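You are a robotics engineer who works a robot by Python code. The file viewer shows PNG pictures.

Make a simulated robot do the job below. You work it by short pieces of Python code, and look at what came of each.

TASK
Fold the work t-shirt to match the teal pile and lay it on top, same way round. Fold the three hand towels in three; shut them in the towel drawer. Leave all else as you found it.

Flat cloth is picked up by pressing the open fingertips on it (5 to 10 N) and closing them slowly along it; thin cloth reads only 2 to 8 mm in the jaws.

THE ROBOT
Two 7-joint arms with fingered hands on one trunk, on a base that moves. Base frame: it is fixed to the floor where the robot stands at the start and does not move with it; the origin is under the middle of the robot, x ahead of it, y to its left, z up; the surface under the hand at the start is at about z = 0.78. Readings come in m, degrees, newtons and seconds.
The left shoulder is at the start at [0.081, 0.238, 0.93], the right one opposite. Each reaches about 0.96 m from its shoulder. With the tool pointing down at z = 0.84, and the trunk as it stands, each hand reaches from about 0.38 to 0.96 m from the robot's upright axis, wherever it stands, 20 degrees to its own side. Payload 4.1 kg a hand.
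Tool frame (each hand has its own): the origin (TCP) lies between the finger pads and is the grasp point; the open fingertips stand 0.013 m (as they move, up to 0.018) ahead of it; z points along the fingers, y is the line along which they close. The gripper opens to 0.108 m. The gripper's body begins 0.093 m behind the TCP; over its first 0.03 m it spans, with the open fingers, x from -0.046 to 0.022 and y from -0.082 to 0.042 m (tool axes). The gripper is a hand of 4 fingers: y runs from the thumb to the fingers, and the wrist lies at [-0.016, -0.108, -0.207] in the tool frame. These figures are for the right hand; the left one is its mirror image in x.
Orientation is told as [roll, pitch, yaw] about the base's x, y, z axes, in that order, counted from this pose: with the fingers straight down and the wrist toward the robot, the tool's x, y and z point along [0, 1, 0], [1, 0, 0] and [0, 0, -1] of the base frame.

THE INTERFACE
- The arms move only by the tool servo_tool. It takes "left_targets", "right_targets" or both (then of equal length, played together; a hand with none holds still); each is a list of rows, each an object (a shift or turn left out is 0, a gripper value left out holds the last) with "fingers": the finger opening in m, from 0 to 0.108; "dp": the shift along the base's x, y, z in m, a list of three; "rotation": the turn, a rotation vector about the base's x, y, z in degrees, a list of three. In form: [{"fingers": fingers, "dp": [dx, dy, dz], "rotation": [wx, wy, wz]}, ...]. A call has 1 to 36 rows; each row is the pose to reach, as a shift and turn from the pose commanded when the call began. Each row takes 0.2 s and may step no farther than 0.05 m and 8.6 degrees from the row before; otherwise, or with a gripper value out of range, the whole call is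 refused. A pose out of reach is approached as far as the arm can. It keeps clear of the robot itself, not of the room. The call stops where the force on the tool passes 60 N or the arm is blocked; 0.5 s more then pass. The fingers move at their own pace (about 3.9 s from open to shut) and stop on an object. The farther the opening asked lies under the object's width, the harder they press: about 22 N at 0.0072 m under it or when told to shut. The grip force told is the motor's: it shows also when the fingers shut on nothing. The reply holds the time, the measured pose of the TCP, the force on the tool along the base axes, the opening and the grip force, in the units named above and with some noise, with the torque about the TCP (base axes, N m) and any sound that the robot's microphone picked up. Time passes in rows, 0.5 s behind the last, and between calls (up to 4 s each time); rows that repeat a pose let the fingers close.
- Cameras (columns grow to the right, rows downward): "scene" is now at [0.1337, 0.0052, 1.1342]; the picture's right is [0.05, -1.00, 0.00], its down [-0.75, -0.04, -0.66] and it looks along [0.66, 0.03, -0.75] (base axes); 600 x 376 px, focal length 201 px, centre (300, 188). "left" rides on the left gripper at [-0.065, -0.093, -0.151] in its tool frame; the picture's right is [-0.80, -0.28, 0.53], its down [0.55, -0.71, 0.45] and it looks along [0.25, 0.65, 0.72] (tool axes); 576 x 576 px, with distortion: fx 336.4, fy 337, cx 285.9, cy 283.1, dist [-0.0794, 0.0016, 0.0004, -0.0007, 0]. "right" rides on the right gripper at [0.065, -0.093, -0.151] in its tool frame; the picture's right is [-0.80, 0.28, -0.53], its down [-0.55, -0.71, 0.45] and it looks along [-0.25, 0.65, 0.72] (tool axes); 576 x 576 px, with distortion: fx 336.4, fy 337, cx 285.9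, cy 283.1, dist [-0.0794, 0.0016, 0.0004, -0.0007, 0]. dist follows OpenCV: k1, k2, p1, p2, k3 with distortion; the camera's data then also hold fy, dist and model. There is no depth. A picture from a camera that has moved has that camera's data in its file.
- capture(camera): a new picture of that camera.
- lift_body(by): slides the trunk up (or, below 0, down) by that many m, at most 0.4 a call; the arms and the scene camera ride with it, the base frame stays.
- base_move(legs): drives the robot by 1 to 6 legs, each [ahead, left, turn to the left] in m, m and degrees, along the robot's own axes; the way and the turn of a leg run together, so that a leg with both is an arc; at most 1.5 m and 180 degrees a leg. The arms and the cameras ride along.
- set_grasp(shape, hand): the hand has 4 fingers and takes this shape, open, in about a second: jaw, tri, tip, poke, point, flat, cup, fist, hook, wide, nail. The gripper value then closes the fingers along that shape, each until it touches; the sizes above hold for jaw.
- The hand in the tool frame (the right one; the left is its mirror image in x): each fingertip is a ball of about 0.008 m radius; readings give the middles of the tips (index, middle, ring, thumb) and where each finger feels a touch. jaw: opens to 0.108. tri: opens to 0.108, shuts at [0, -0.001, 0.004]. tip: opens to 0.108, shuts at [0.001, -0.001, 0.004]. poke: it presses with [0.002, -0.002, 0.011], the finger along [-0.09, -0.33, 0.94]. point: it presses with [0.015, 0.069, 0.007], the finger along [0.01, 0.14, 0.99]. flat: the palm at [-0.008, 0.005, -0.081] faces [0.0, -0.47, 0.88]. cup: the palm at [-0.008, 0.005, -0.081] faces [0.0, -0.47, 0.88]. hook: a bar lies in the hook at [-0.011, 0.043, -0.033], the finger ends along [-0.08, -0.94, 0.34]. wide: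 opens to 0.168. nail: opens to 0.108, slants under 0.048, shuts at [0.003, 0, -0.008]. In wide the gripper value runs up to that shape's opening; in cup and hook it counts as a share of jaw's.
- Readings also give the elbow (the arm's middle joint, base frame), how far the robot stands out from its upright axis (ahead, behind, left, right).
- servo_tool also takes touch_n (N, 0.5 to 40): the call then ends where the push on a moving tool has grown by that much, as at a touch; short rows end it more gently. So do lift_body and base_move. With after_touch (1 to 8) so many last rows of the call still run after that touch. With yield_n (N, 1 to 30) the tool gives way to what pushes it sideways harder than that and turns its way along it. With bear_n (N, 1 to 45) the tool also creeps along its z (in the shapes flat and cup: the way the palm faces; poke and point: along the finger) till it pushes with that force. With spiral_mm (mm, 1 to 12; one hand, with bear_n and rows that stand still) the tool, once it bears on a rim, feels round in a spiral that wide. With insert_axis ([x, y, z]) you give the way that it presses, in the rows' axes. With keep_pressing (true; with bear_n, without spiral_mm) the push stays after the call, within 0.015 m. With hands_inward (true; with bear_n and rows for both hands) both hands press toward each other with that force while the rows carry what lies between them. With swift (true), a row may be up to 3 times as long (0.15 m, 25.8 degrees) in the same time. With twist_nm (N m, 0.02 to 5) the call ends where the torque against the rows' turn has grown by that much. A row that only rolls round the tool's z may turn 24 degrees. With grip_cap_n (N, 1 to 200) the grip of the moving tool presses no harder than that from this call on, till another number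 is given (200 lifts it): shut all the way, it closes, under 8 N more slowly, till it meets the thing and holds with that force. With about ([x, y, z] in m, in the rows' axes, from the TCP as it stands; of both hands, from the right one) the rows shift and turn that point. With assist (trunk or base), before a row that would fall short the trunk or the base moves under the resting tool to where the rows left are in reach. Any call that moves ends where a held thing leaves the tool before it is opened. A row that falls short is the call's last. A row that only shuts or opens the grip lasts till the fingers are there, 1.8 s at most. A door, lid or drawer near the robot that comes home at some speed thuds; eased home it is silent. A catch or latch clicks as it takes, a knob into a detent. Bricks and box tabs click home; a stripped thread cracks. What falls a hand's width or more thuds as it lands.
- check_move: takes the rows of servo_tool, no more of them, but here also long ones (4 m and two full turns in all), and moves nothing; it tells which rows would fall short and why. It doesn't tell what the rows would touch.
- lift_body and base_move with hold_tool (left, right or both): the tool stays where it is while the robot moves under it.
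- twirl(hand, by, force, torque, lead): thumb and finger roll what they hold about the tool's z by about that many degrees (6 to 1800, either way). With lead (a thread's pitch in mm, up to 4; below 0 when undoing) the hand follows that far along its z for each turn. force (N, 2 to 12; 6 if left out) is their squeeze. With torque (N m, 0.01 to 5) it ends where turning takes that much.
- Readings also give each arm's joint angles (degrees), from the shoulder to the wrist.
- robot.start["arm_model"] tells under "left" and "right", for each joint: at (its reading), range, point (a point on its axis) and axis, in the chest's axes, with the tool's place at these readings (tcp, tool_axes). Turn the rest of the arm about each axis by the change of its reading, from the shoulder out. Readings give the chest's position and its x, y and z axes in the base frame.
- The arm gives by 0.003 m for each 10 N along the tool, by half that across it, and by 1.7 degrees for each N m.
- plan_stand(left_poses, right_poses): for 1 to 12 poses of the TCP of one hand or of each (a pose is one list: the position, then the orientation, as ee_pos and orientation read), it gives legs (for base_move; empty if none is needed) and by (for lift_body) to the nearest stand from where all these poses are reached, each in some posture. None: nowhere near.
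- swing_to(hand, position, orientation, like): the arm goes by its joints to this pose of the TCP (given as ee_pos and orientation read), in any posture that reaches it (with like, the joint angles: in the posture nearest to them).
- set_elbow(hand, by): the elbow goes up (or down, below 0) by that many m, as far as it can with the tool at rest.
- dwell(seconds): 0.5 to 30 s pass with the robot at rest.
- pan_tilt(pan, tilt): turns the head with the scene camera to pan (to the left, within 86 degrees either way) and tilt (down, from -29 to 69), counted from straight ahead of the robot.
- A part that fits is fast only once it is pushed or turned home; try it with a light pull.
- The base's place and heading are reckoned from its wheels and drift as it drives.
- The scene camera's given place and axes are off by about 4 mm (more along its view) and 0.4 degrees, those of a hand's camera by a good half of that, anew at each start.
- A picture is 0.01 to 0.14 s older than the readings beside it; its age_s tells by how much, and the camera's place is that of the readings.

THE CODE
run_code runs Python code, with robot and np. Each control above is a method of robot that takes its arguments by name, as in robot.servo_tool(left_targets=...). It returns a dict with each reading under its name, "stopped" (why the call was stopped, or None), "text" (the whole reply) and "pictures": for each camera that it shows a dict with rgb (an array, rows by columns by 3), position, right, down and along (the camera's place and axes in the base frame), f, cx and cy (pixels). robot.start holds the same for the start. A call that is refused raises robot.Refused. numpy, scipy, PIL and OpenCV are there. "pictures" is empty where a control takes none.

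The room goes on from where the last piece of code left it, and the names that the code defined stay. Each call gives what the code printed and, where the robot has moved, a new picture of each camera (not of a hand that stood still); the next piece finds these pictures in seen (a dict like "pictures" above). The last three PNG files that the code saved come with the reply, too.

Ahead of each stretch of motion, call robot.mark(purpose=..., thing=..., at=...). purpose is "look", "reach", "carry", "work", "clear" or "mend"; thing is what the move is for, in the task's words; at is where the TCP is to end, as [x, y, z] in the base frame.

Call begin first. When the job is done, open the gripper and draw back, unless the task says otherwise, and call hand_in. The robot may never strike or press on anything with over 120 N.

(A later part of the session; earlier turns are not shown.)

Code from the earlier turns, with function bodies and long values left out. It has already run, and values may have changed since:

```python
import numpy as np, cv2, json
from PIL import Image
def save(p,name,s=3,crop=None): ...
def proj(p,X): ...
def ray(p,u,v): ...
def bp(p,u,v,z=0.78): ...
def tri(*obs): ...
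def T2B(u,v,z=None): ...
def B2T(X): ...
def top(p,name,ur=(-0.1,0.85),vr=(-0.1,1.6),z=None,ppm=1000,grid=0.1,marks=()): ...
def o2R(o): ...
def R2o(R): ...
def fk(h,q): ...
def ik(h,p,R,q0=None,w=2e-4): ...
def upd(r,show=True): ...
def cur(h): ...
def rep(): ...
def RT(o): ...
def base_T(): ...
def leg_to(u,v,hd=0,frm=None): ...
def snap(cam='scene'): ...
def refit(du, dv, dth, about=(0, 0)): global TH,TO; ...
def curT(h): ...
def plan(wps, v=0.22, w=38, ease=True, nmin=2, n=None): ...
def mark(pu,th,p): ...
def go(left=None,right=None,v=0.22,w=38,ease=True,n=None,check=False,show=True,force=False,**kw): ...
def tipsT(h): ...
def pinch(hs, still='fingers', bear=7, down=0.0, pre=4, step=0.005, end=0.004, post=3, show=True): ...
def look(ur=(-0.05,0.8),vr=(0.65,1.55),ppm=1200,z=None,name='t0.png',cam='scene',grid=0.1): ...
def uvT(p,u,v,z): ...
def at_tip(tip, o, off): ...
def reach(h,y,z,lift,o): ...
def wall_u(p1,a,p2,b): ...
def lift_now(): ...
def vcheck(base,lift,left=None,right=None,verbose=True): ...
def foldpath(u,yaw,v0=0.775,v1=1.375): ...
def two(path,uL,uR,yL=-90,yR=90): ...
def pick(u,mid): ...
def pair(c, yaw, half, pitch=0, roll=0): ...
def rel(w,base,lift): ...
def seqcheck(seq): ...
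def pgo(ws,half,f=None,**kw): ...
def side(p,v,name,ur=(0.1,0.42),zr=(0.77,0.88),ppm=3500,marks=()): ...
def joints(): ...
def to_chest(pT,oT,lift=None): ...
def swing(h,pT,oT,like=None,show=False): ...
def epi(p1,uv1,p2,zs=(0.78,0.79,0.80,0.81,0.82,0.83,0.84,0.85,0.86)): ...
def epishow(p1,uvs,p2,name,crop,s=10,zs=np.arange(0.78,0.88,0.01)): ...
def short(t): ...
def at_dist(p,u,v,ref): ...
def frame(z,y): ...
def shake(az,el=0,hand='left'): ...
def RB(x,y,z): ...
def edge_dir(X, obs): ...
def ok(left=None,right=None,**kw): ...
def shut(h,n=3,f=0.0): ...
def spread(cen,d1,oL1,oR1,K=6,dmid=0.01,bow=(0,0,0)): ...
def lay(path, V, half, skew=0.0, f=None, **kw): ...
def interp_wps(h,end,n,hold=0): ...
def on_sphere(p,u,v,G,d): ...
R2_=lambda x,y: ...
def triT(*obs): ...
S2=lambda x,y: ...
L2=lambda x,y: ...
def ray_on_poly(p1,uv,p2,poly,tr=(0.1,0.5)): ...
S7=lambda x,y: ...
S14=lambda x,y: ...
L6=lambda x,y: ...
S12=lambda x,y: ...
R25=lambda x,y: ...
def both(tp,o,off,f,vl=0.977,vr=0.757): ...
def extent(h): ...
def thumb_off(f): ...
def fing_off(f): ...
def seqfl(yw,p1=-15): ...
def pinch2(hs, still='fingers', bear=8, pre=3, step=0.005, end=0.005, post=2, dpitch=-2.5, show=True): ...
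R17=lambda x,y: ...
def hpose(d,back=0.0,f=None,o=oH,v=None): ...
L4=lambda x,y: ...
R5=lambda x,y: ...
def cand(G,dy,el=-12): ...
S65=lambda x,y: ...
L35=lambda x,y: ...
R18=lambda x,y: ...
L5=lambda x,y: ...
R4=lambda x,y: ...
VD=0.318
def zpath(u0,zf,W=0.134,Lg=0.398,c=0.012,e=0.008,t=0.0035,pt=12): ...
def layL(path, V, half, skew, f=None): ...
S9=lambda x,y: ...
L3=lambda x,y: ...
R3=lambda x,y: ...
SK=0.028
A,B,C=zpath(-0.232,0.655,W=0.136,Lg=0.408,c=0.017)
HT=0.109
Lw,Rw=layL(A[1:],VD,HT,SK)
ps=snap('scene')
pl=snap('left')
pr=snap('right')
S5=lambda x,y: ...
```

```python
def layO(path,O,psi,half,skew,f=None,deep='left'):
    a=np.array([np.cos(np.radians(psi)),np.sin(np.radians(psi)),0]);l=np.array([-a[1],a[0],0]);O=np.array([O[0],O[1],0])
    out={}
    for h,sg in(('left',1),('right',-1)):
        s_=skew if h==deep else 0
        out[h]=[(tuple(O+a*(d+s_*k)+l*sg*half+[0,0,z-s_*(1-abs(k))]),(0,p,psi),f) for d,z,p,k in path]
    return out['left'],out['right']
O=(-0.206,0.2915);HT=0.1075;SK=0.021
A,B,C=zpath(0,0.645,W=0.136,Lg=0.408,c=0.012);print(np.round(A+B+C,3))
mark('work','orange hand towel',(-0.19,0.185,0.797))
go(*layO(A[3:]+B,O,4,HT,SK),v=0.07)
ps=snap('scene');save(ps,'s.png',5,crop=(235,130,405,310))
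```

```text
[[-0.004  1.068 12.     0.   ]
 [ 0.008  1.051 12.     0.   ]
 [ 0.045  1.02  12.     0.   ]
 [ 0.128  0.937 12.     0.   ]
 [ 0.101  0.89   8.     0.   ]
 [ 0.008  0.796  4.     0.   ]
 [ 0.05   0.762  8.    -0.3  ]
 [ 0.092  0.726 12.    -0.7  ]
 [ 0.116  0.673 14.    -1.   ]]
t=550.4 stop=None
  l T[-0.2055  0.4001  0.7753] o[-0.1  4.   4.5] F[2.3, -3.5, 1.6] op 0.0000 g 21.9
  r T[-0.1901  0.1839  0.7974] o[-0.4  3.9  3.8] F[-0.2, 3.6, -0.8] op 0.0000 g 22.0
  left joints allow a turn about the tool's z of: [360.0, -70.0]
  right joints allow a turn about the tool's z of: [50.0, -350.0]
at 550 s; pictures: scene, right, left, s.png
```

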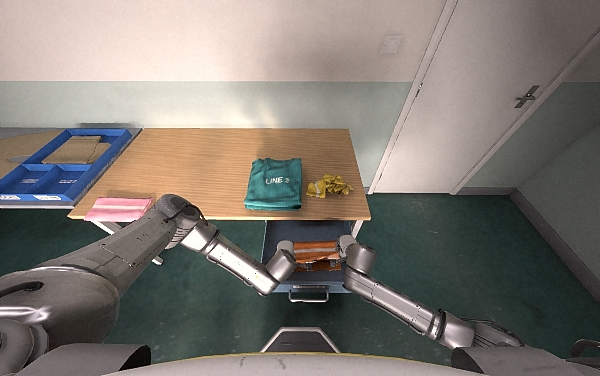

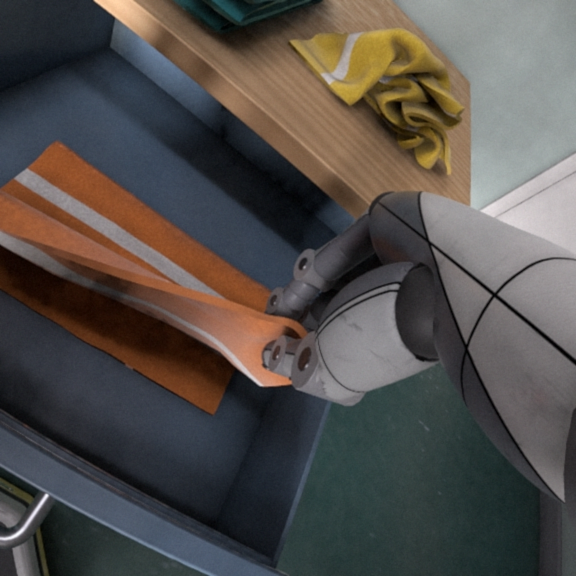

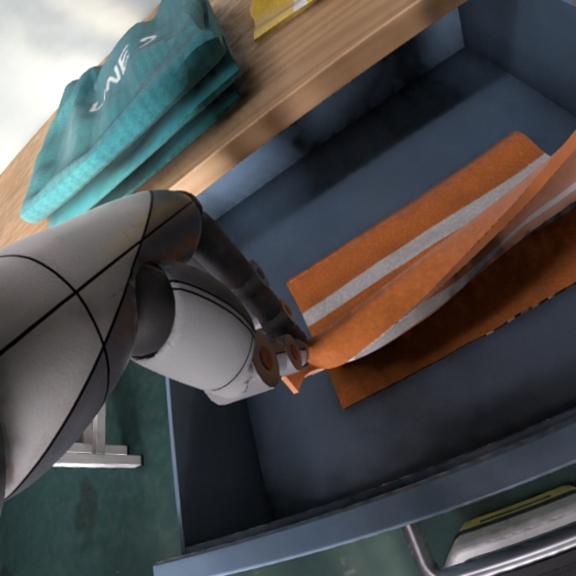

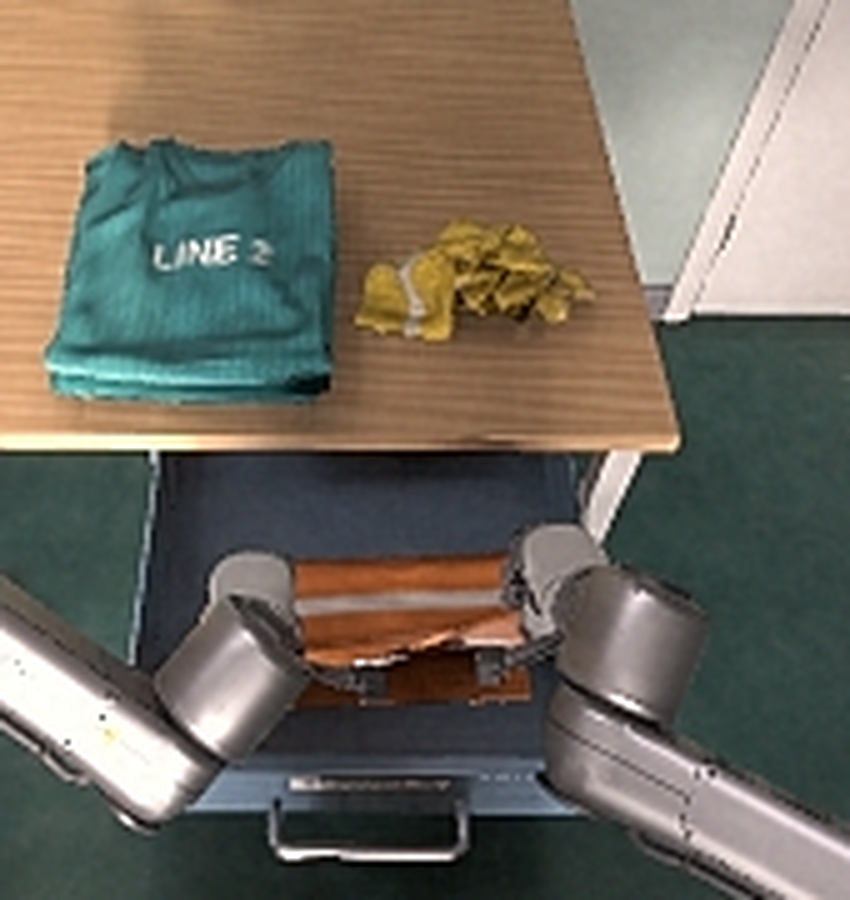

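```python
pl=snap('left');pr=snap('right')
print('fold L',triT((pl,287,287),(pr,57,141)),'stripe L',triT((pl,305,318),(pr,22,175)))
print('hem R',triT((pr,214,414),(ps,*S5(530,698))), 'back-left floor corner',triT((pr,110,48),(pl,207,228)))
a=top(pl,None,ur=(-0.26,0.0),vr=(0.10,0.50),ppm=2400,grid=0.02,z=0.65);b=top(pr,None,ur=(-0.26,0.0),vr=(0.10,0.50),ppm=2400,grid=0.02,z=0.65);Image.fromarray(np.vstack([a,b])).save('t1.png')
```

```text
fold L (array([-0.0642,  0.4414,  0.6419]), array([0.0028, 0.0028])) stripe L (array([-0.1162,  0.431 ,  0.6442]), array([0.0008, 0.0008]))
hem R (array([-0.1887,  0.1471,  0.598 ]), array([0.0023, 0.0023])) back-left floor corner (array([0.1929, 0.5803, 0.5747]), array([0.0003, 0.0003]))
at 550 s; pictures: t1.png
```

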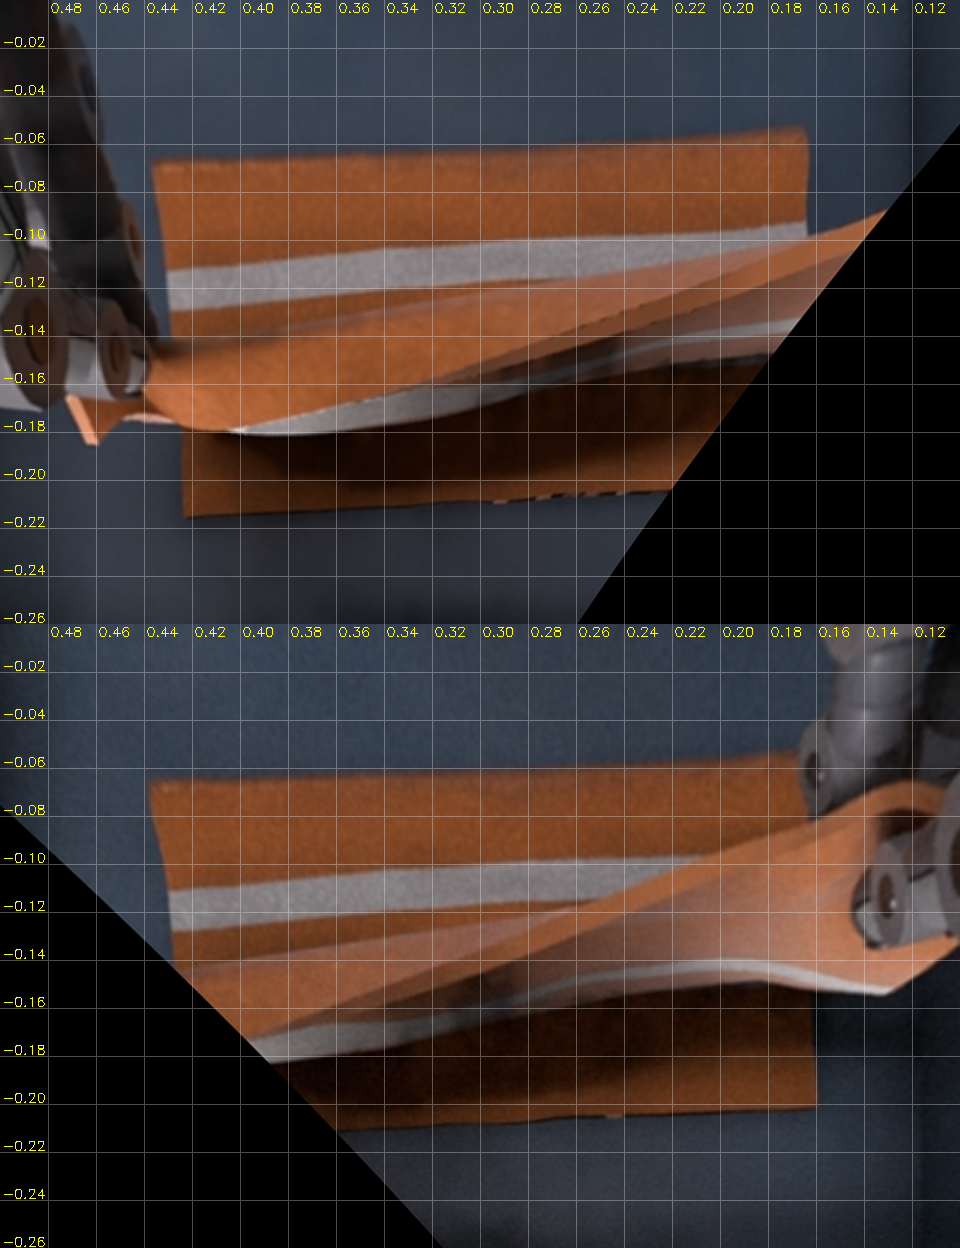

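```python
path=[(-0.045,0.808,4,0.2),(-0.025,0.795,4,0),(0.0,0.772,5,0),(0.045,0.752,8,-0.3),(0.085,0.718,10,-0.7),(0.106,0.682,10,-1.0)]
mark('work','orange hand towel',(-0.092,0.19,0.68))
go(*layO(path,O,4,HT,SK),v=0.08)
pl=snap('left');pr=snap('right')
a=top(pl,None,ur=(-0.26,0.0),vr=(0.10,0.50),ppm=2400,grid=0.02,z=0.658);b=top(pr,None,ur=(-0.26,0.0),vr=(0.10,0.50),ppm=2400,grid=0.02,z=0.658);Image.fromarray(np.vstack([a,b])).save('t1.png')
```

```text
t=554.5 stop=None
  l T[-0.1285  0.406   0.6813] o[ 0.3 10.   3.6] F[1.3, -2.5, 0.0] op 0.0000 g 21.9
  r T[-0.0917  0.1921  0.682 ] o[0.5 9.8 4.1] F[-1.1, 3.5, -1.9] op 0.0000 g 22.0
  left joints allow a turn about the tool's z of: [70.0, -50.0]
  right joints allow a turn about the tool's z of: [40.0, -30.0]
at 554 s; pictures: scene, right, left, t1.png
```

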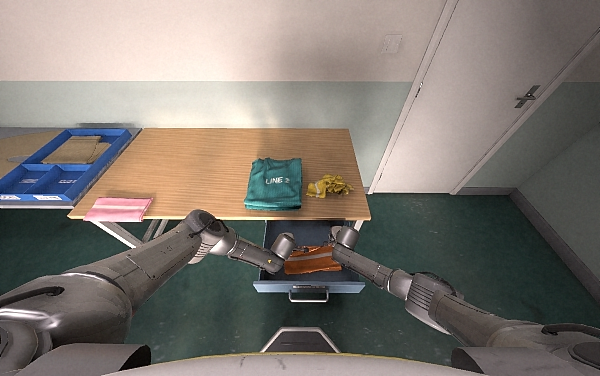

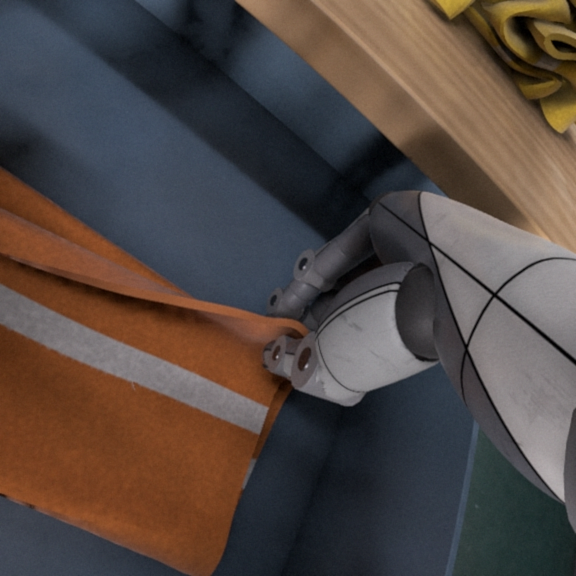

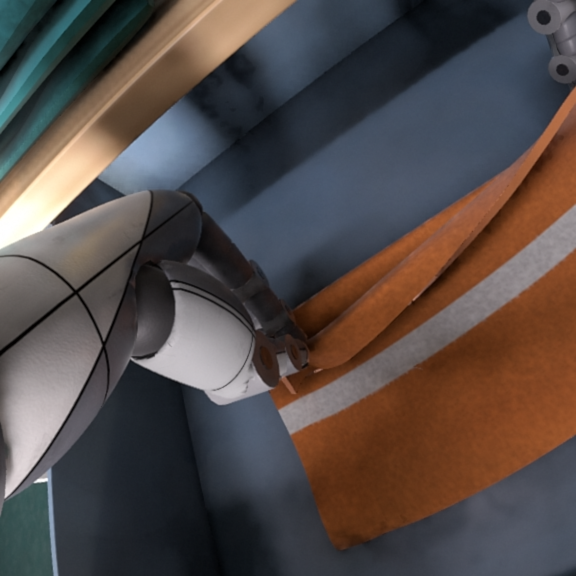

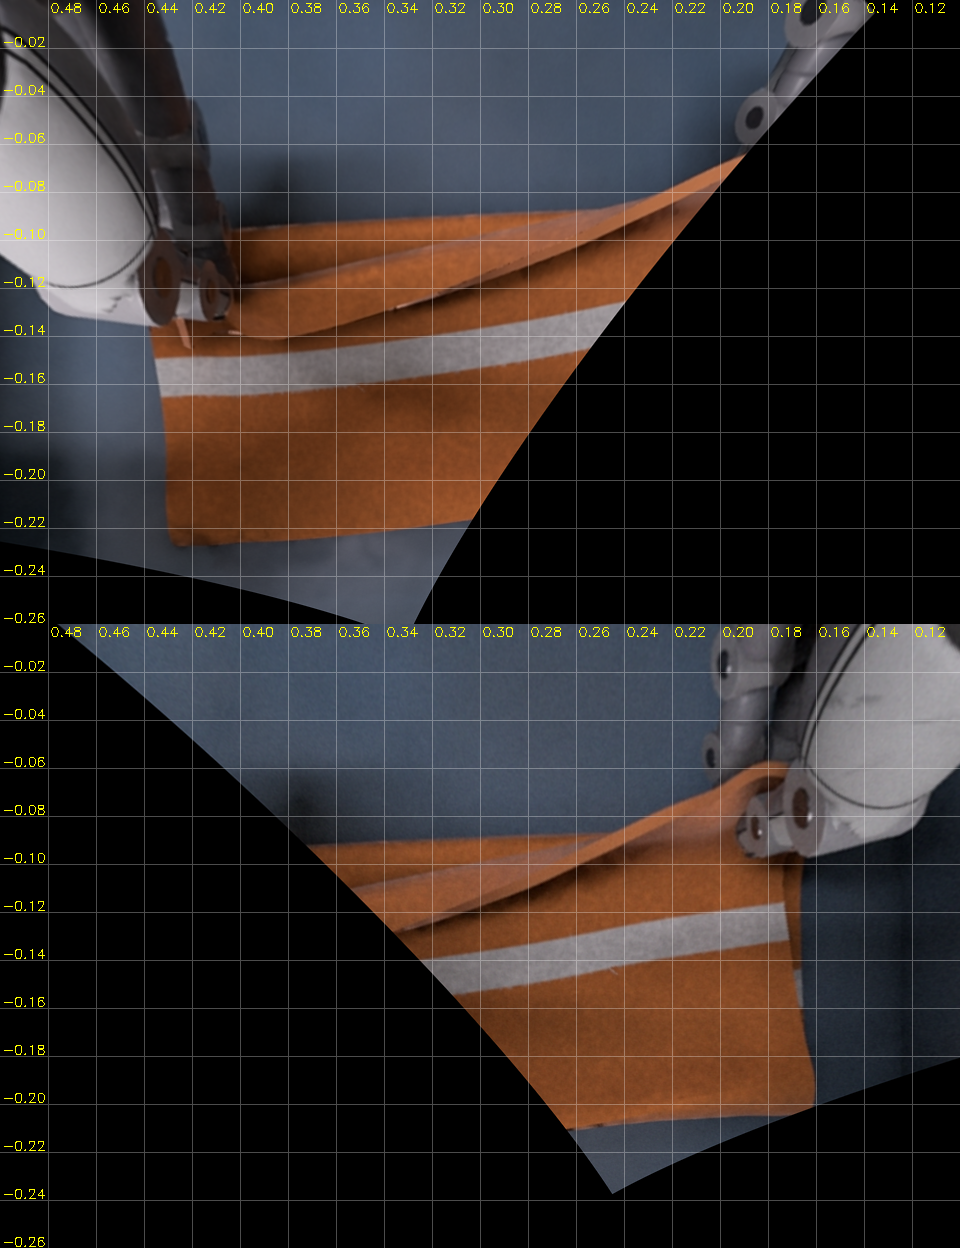

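```python
oZ=(0,10,4)
go([((-0.1285,0.406,0.679),oZ)],[((-0.111,0.190,0.679),oZ)],v=0.04,show=False)
mark('clear','orange hand towel',(-0.12,0.19,0.80))
go([((-0.110,0.407,0.680),oZ,0.028)],[((-0.101,0.1905,0.681),oZ,0.028)],n=6,ease=False,show=False)
Lw=[((-0.082,0.409,0.683),oZ,0.028),((-0.085,0.409,0.72),(0,6,4),0.028),((-0.13,0.41,0.82),(0,0,2),0.035)]
Rw=[((-0.094,0.191,0.690),oZ,0.028),((-0.098,0.191,0.725),(0,6,4),0.028),((-0.13,0.19,0.82),(0,0,2),0.035)]
go(Lw,Rw,v=0.08)
pl=snap('left');pr=snap('right')
a=top(pl,None,ur=(-0.26,0.0),vr=(0.10,0.50),ppm=2400,grid=0.02,z=0.658);b=top(pr,None,ur=(-0.26,0.0),vr=(0.10,0.50),ppm=2400,grid=0.02,z=0.658);Image.fromarray(np.vstack([a,b])).save('t1.png')
```

```text
t=561.5 stop=None
  l T[-0.1299  0.41    0.8202] o[-0.2 -0.2  2.2] F[-0.6, 1.1, 0.1] op 0.0350 g 0.0
  r T[-0.1299  0.1899  0.8201] o[-0.3  0.4  2.2] F[0.5, 0.5, -1.3] op 0.0344 g 0.1
  left joints allow a turn about the tool's z of: [360.0, -120.0]
  right joints allow a turn about the tool's z of: [40.0, -360.0]
at 561 s; pictures: scene, right, left, t1.png
```

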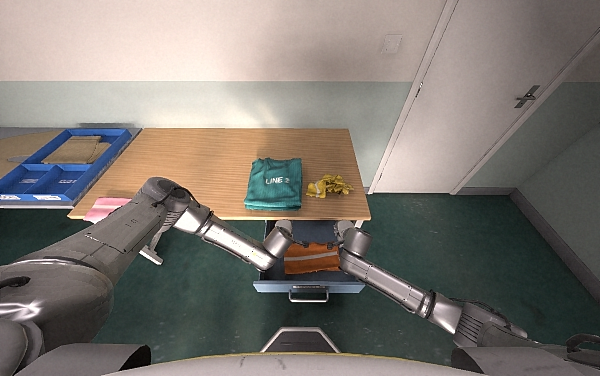

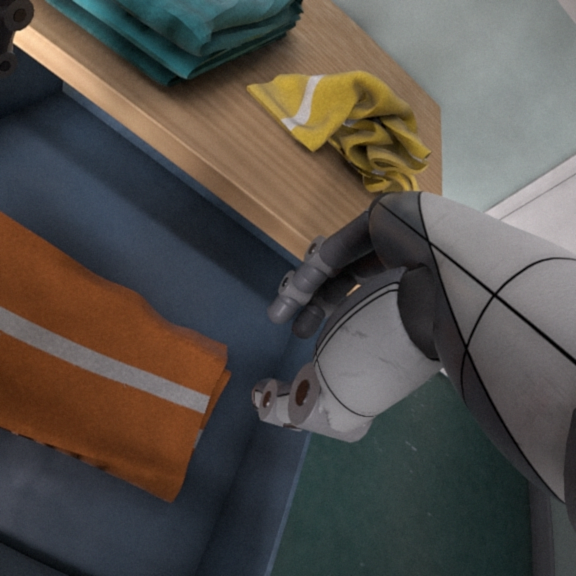

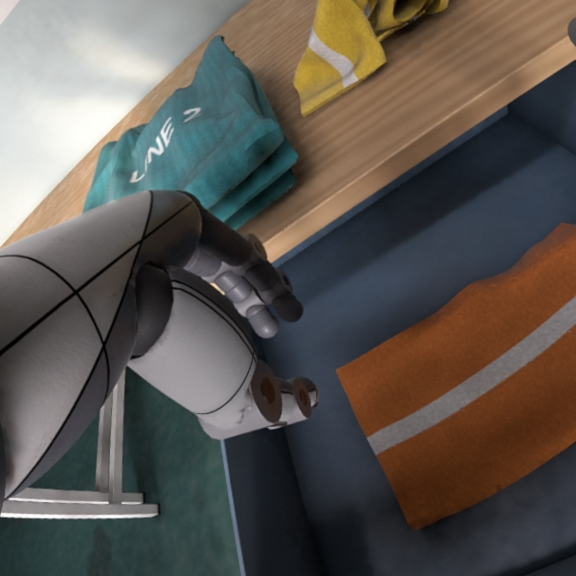

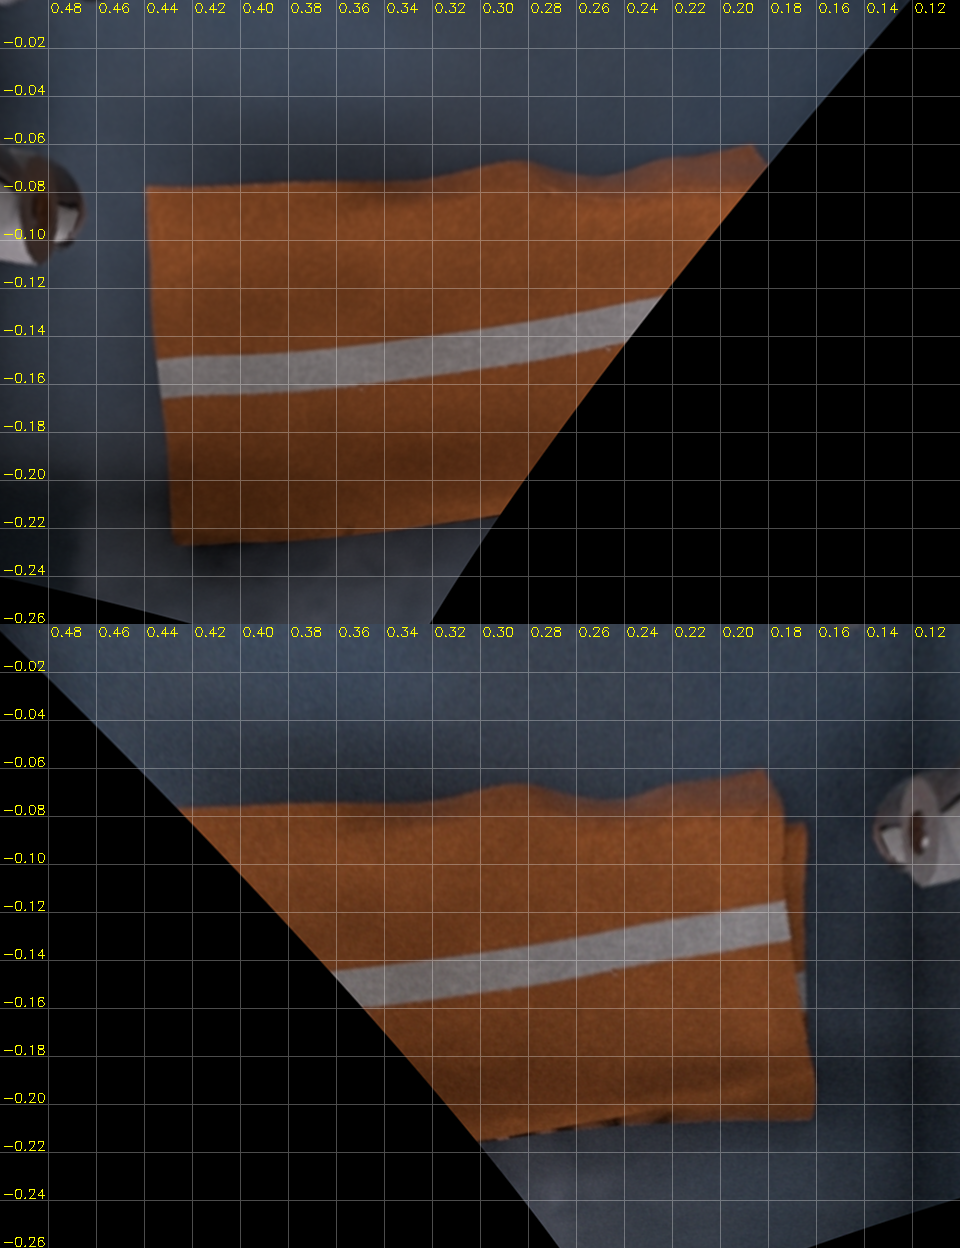

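```python
pr=snap('right');ps=snap('scene')
top(pr,'t1.png',ur=(0.05,0.36),vr=(0.0,0.40),ppm=2600,grid=0.05,z=0.784)
top(ps,'t0.png',ur=(0.05,0.36),vr=(0.0,0.40),ppm=2600,grid=0.05,z=0.784)
save(pr,'r.png',5,crop=(235,50,445,205))
```

```text
at 561 s; pictures: t1.png, t0.png, r.png
```

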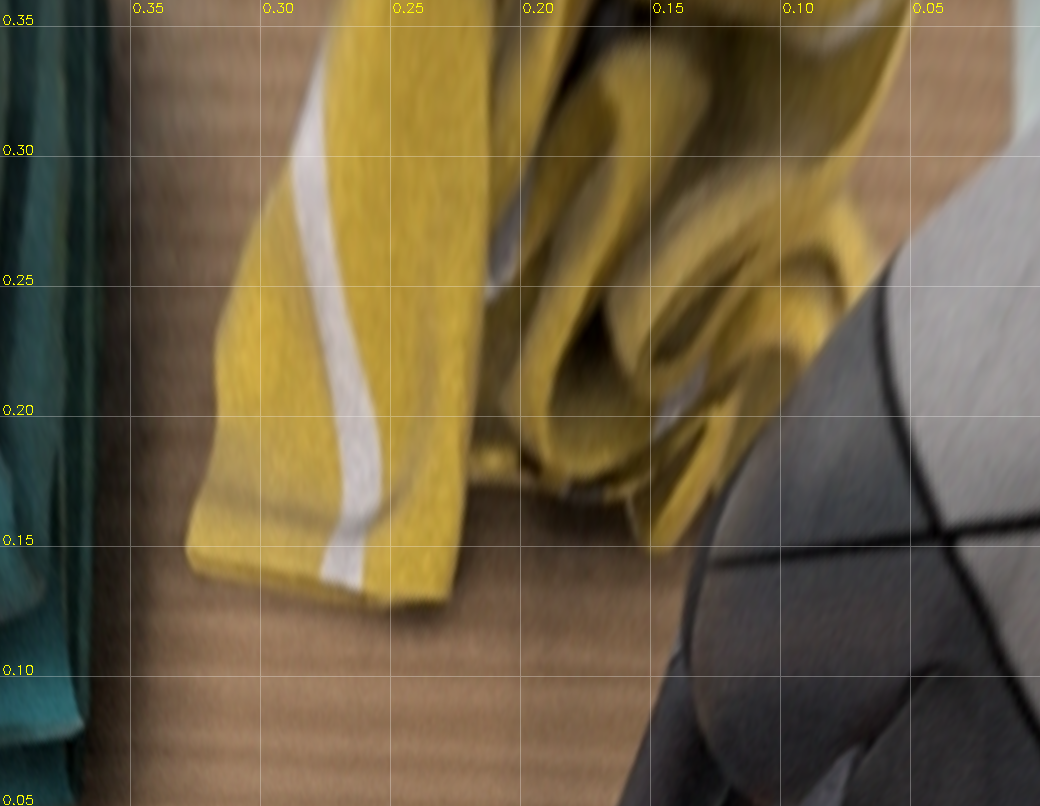

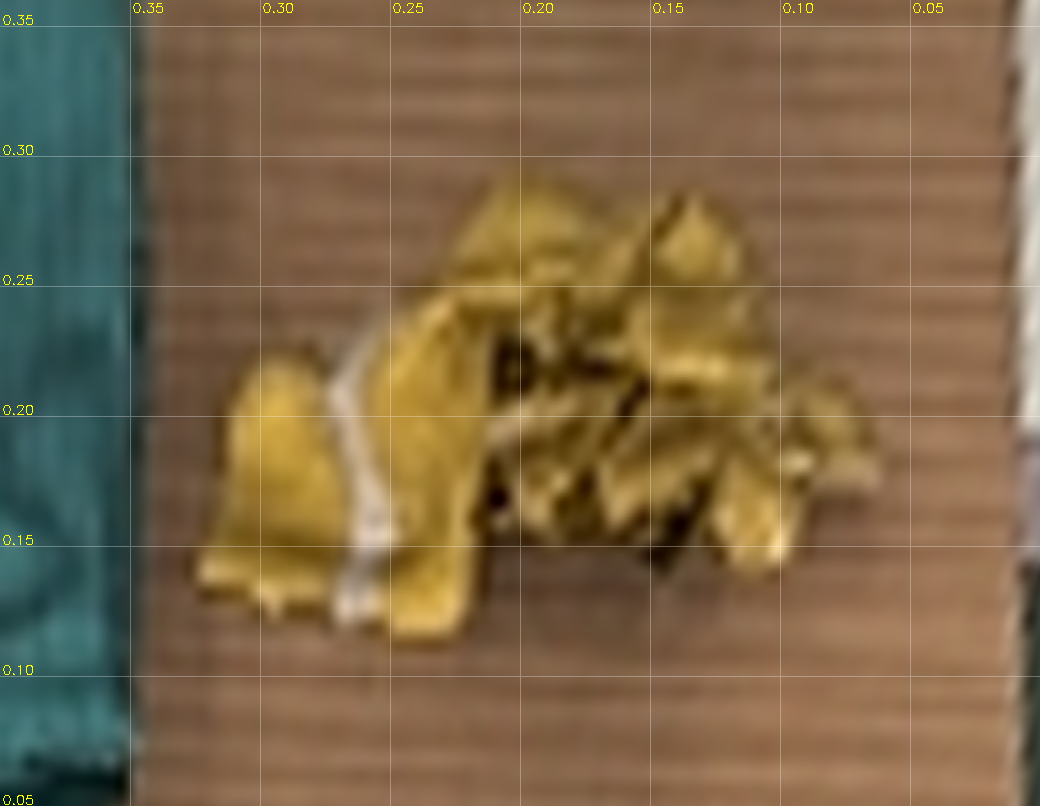

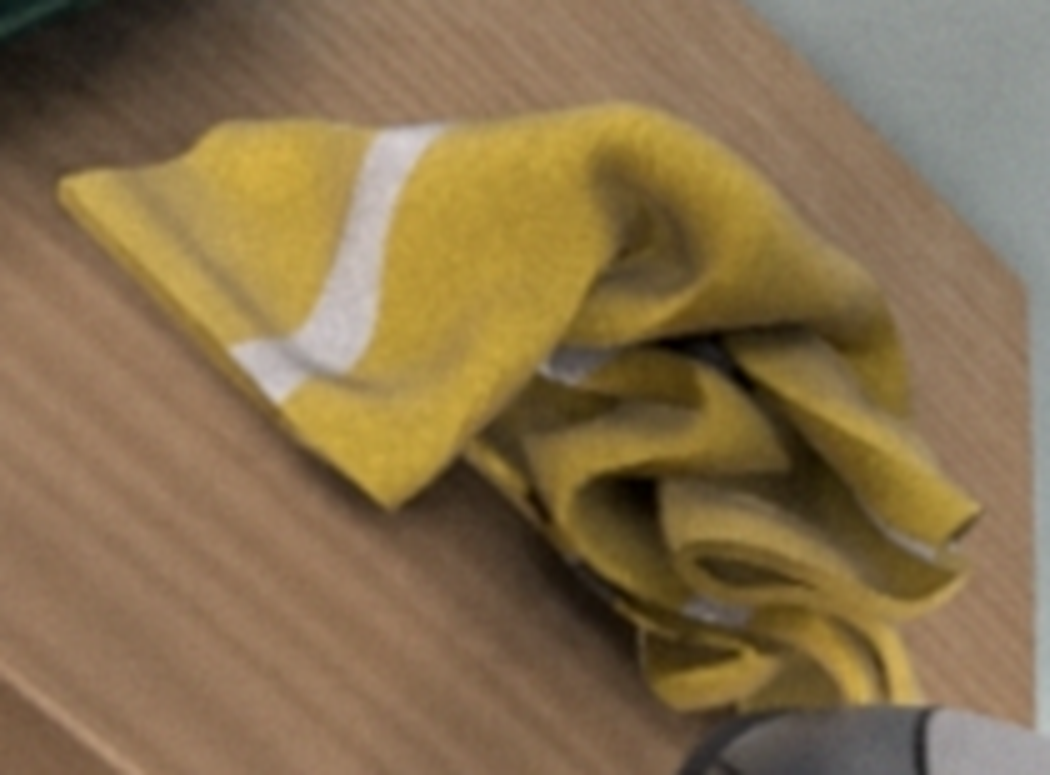

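```python
joints()
for yw,pt in ((-20,-4),(-10,-4),(0,-4),(-10,-12)):
    Rw=[((-0.05,0.22,0.87),(0,-10,0),0.01),((0.15,0.275,0.86),(0,pt,yw),0.0),((0.175,0.28,0.795),(0,pt,yw),0.0),((0.015,0.25,0.795),(0,pt,yw+35),0.0),((-0.06,0.26,0.81),(0,-45,-25),0.03),((-0.015,0.25,0.78),(0,-45,-25),0.03)]
    print(yw,pt);go(right=Rw,check=True,v=0.2)
```

```text
left [58.0, 26.6, -118.2, 93.1, 7.3, -64.6, 129.5] elbow [-0.2549  0.6874  1.24  ]
right [11.4, 29.5, -54.4, 95.2, -7.2, -58.1, 64.4] elbow [-0.487  -0.0502  1.091 ]
-20 -4
33 right hand would fall short: row 12, 13, 14, 15, 16 (row 12: the arm is stretched; short by 0.022 m and 0.0 degrees; another posture of the arm reaches the last pose; with assist the robot looks for a place from which the rows are in reach)
-10 -4
34 right hand would fall short: row 12, 13, 14, 15, 16 (row 12: the arm is stretched; short by 0.019 m and 0.0 degrees; another posture of the arm reaches the last pose; with assist the robot looks for a place from which the rows are in reach)
0 -4
36 right hand would fall short: row 12, 13, 14, 15, 16 (row 12: the arm is stretched; short by 0.007 m and 0.0 degrees; another posture of the arm reaches the last pose; with assist the robot looks for a place from which the rows are in reach)
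-10 -12
33 right hand would fall short: row 12, 13, 14, 15 (row 12: the arm is stretched; short by 0.015 m and 0.0 degrees; another posture of the arm reaches the last pose; with assist the robot looks for a place from which the rows are in reach)
at 561 s; pictures: scene
```

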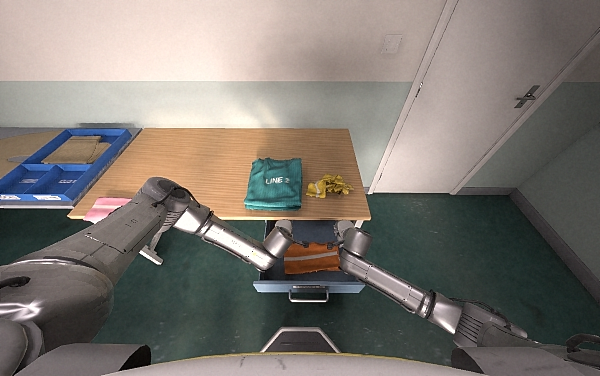

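```python
mark('reach','yellow hand towel',(0.175,0.28,0.795))
Rw=[((-0.07,0.21,0.90),(0,-5,-2),0.02),((0.14,0.265,0.975),(0,-4,-15),0.0)]
Lw=[((-0.14,0.46,0.93),(-15,-15,10),0.03),((-0.12,0.56,1.12),(-50,-15,25),0.03)]
go(Lw,Rw,v=0.2,show=False)
upd(robot.lift_body(by=-0.10));joints()
pr=snap('right');top(pr,'t1.png',ur=(0.08,0.36),vr=(0.05,0.40),ppm=3000,grid=0.02,z=0.784)
```

```text
t=566.6 stop=None
  l T[-0.1198  0.5598  1.0209] o[-49.7 -15.1  24.6] F[0.0, 0.2, 1.0] op 0.0306 g 0.0
  r T[0.1399 0.2649 0.8761] o[ -0.1  -3.9 -15.2] F[1.3, 0.2, -0.4] op 0.0000 g 3.8
left [34.0, 74.2, -82.2, 126.6, -40.3, -50.5, 163.6] elbow [-0.4445  0.9378  1.235 ]
right [47.3, 11.0, -46.0, 59.0, 3.9, -66.8, 67.7] elbow [-0.2763  0.1059  1.084 ]
at 567 s; pictures: scene, right, left, t1.png
```

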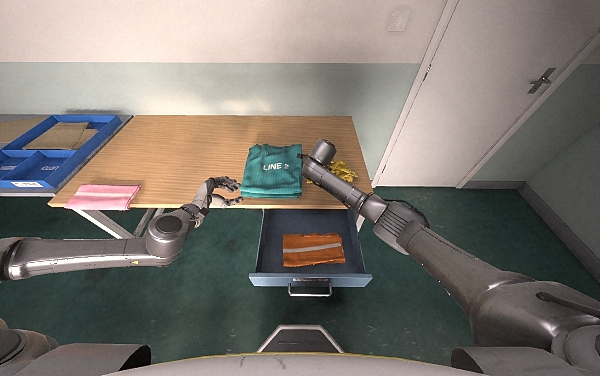

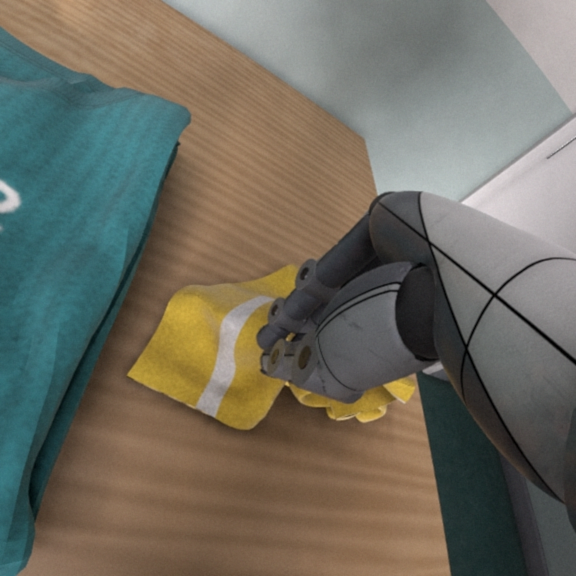

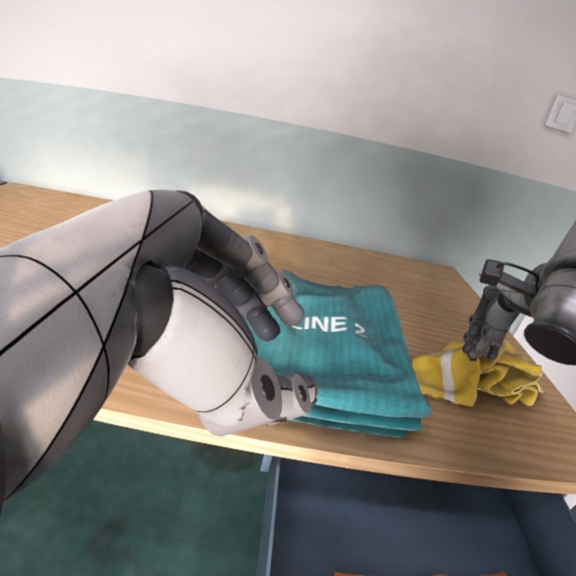

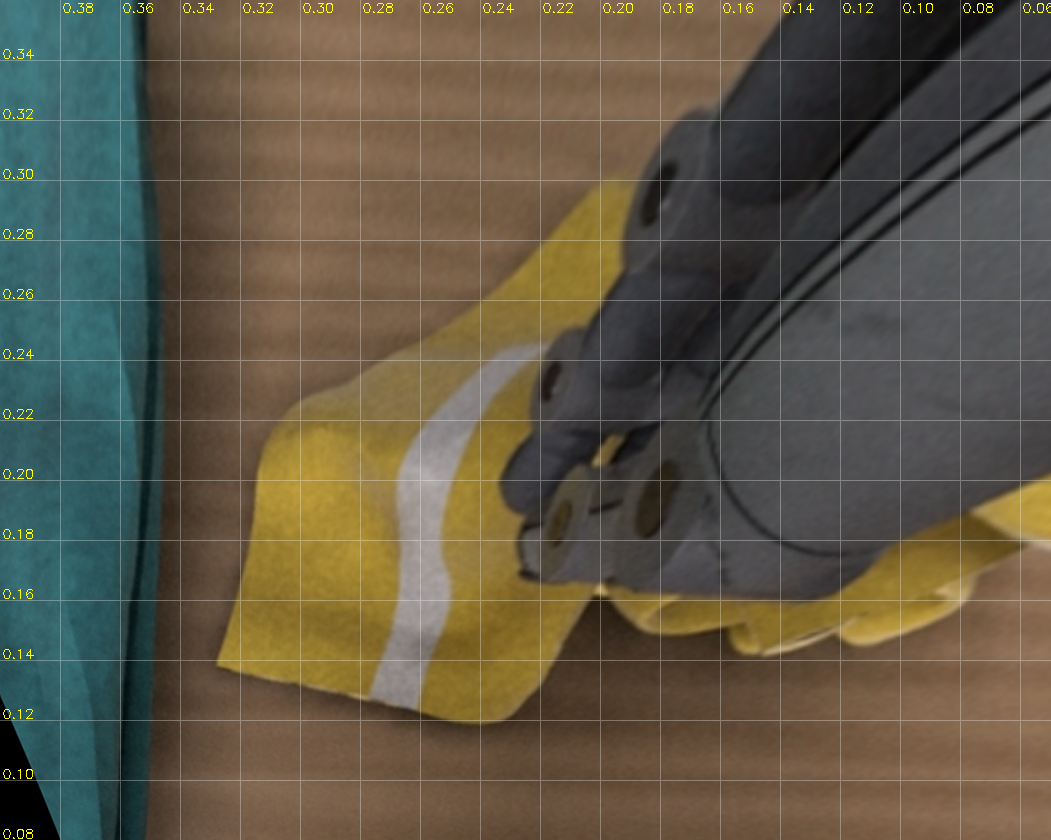

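```python
go(right=[((0.162,0.282,0.825),(0,-3,-15),0.0),((0.167,0.284,0.797),(0,-3,-15),0.0)],v=0.08,show=False)
mark('work','yellow hand towel',(0.02,0.245,0.795))
upd(robot.servo_tool(right_targets=[{'dp':[0,0,0]}]*3,bear_n=5));z_=curT('right')[0][2]
go(right=[((0.09,0.26,z_),(0,-3,5)),((0.03,0.24,z_),(0,-3,22))],v=0.06,bear_n=4)
pr=snap('right');top(pr,'t1.png',ur=(-0.06,0.30),vr=(0.0,0.38),ppm=2700,grid=0.02,z=0.784,marks=tipsT('right'))
```

```text
t=569.8 stop=None
  l T[-0.1195  0.5601  1.0202] o[-49.7 -15.1  24.6] F[-1.9, 1.2, 0.6] op 0.0306 g 0.1
  r T[0.1708 0.2852 0.7959] o[  0.3  -3.5 -15.1] F[1.3, 1.4, 4.3] op 0.0000 g 22.2
  right joints allow a turn about the tool's z of: [0.0, -40.0]
t=573.3 stop=None
  l T[-0.1194  0.5601  1.0202] o[-49.7 -15.1  24.6] F[-3.1, 2.0, -0.2] op 0.0306 g 0.0
  r T[0.0268 0.2391 0.7956] o[-0.1 -2.7 21.8] F[3.0, 2.3, 4.7] op 0.0000 g 22.0
  right joints allow a turn about the tool's z of: [130.0, -40.0]
at 573 s; pictures: scene, right, t1.png
```

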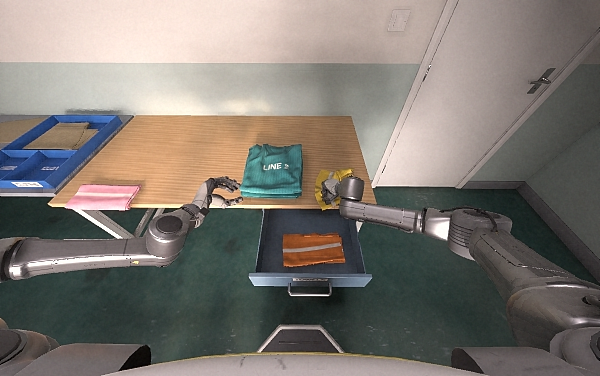

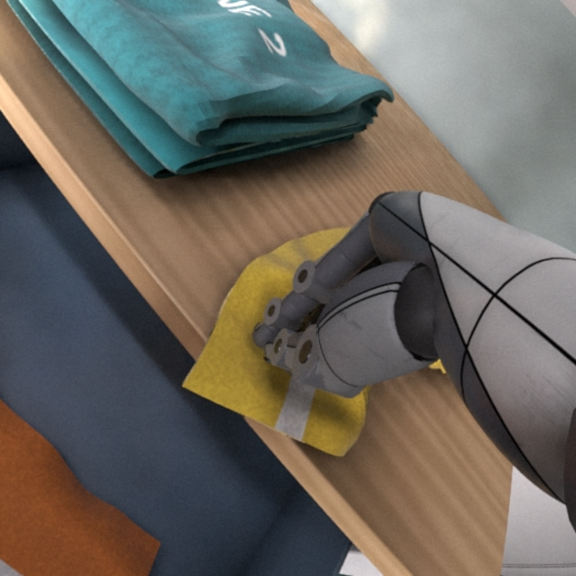

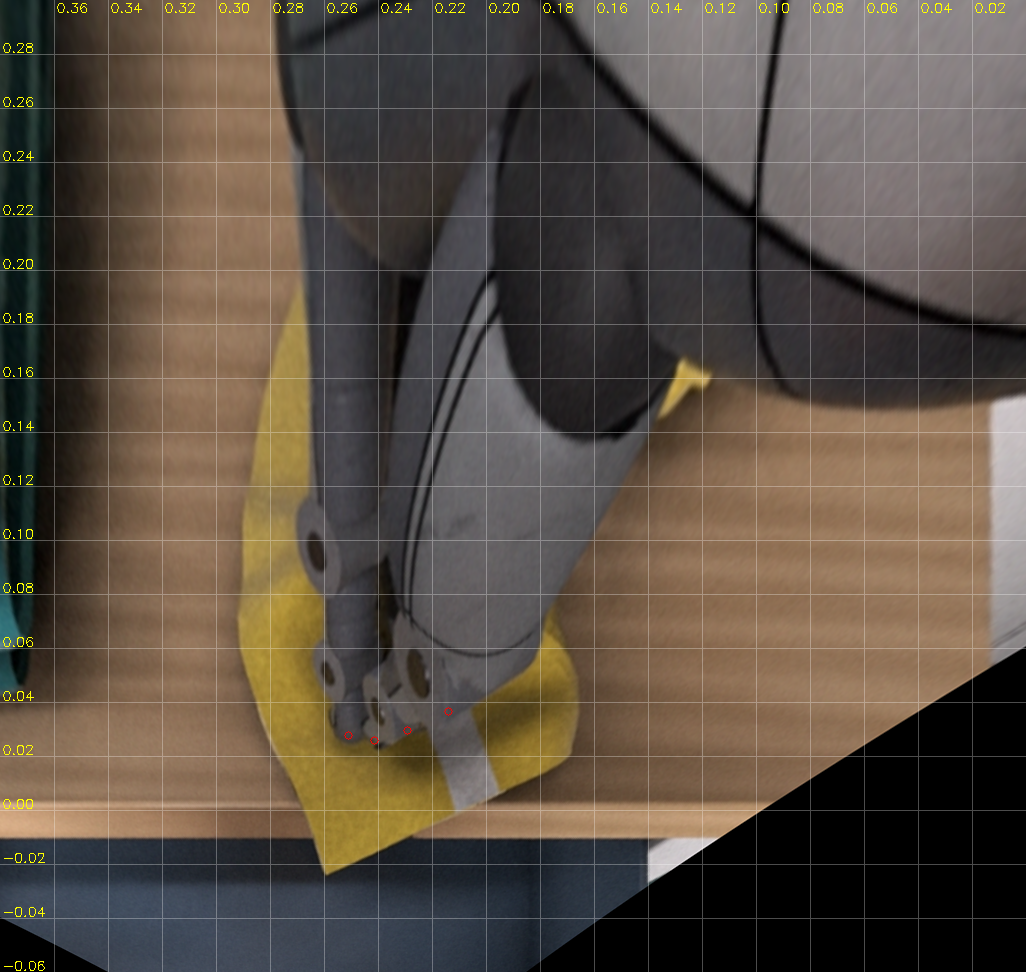

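```python
z_=curT('right')[0][2]
go(right=[((0.012,0.222,z_),(0,-3,50))],v=0.04,w=25,bear_n=4,show=False)
mark('reach','yellow hand towel',(-0.012,0.21,0.781))
p0,o0=curT('right')
go(right=[(tuple(p0+[0,0,0.02]),(0,-5,48),0.0),((-0.035,0.222,0.835),(0,-25,10),0.02),((-0.068,0.232,0.812),(0,-48,-25),0.03)],v=0.1,w=40)
pr=snap('right');top(pr,'t1.png',ur=(-0.08,0.20),vr=(0.05,0.38),ppm=3000,grid=0.02,z=0.783,marks=tipsT('right'));joints()
```

```text
t=578.8 stop=None
  l T[-0.1192  0.5602  1.02  ] o[-49.7 -15.1  24.6] F[-1.7, 2.7, 1.7] op 0.0306 g 0.1
  r T[-0.0684  0.232   0.8111] o[ -0.7 -48.  -24.2] F[1.7, -2.6, -0.4] op 0.0298 g 0.1
  right joints allow a turn about the tool's z of: [30.0, -340.0]
left [34.0, 74.0, -82.2, 126.2, -40.2, -50.2, 163.6] elbow [-0.4436  0.9373  1.2351]
right [5.0, 5.2, -41.7, 70.7, -85.9, -65.4, 108.4] elbow [-0.5271  0.0993  0.946 ]
at 579 s; pictures: scene, right, t1.png
```

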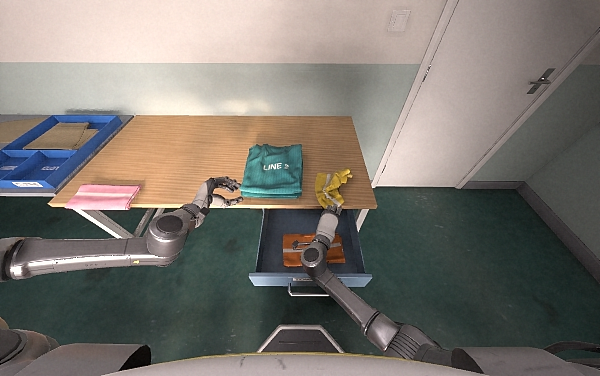

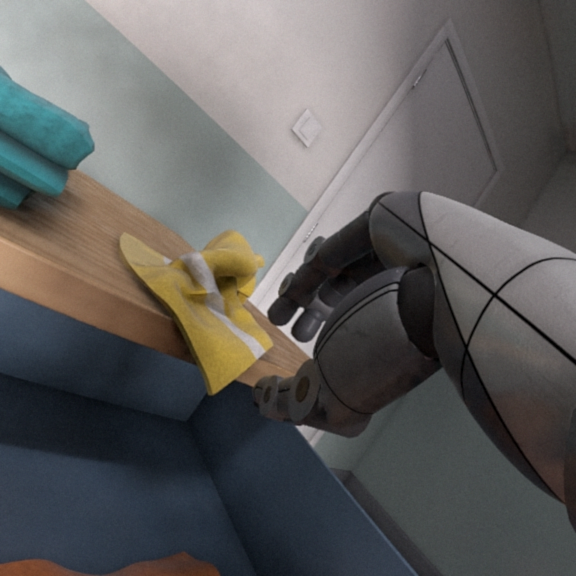

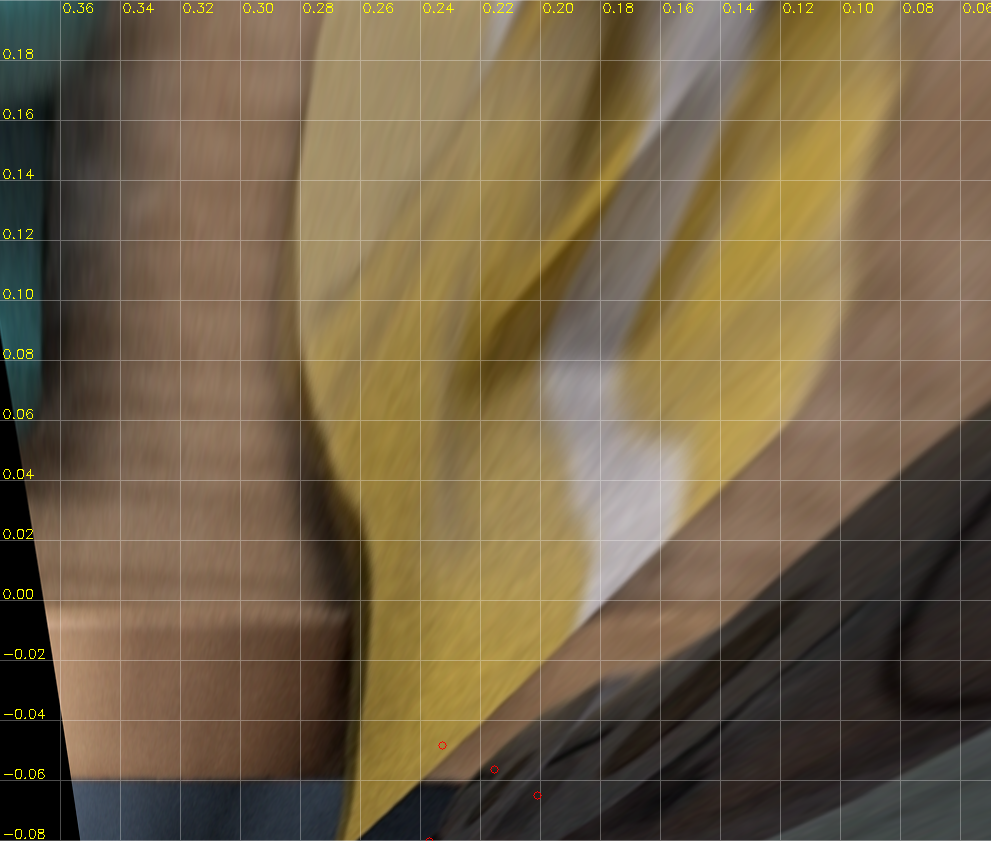

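```python
pr=snap('right');pl=snap('left');ps=snap('scene')
save(pr,'r.png',5,crop=(110,220,310,410));save(pl,'l.png',6,crop=(420,340,576,500));save(ps,'s.png',14,crop=(305,162,365,222))
```

```text
at 579 s; pictures: r.png, l.png, s.png
```

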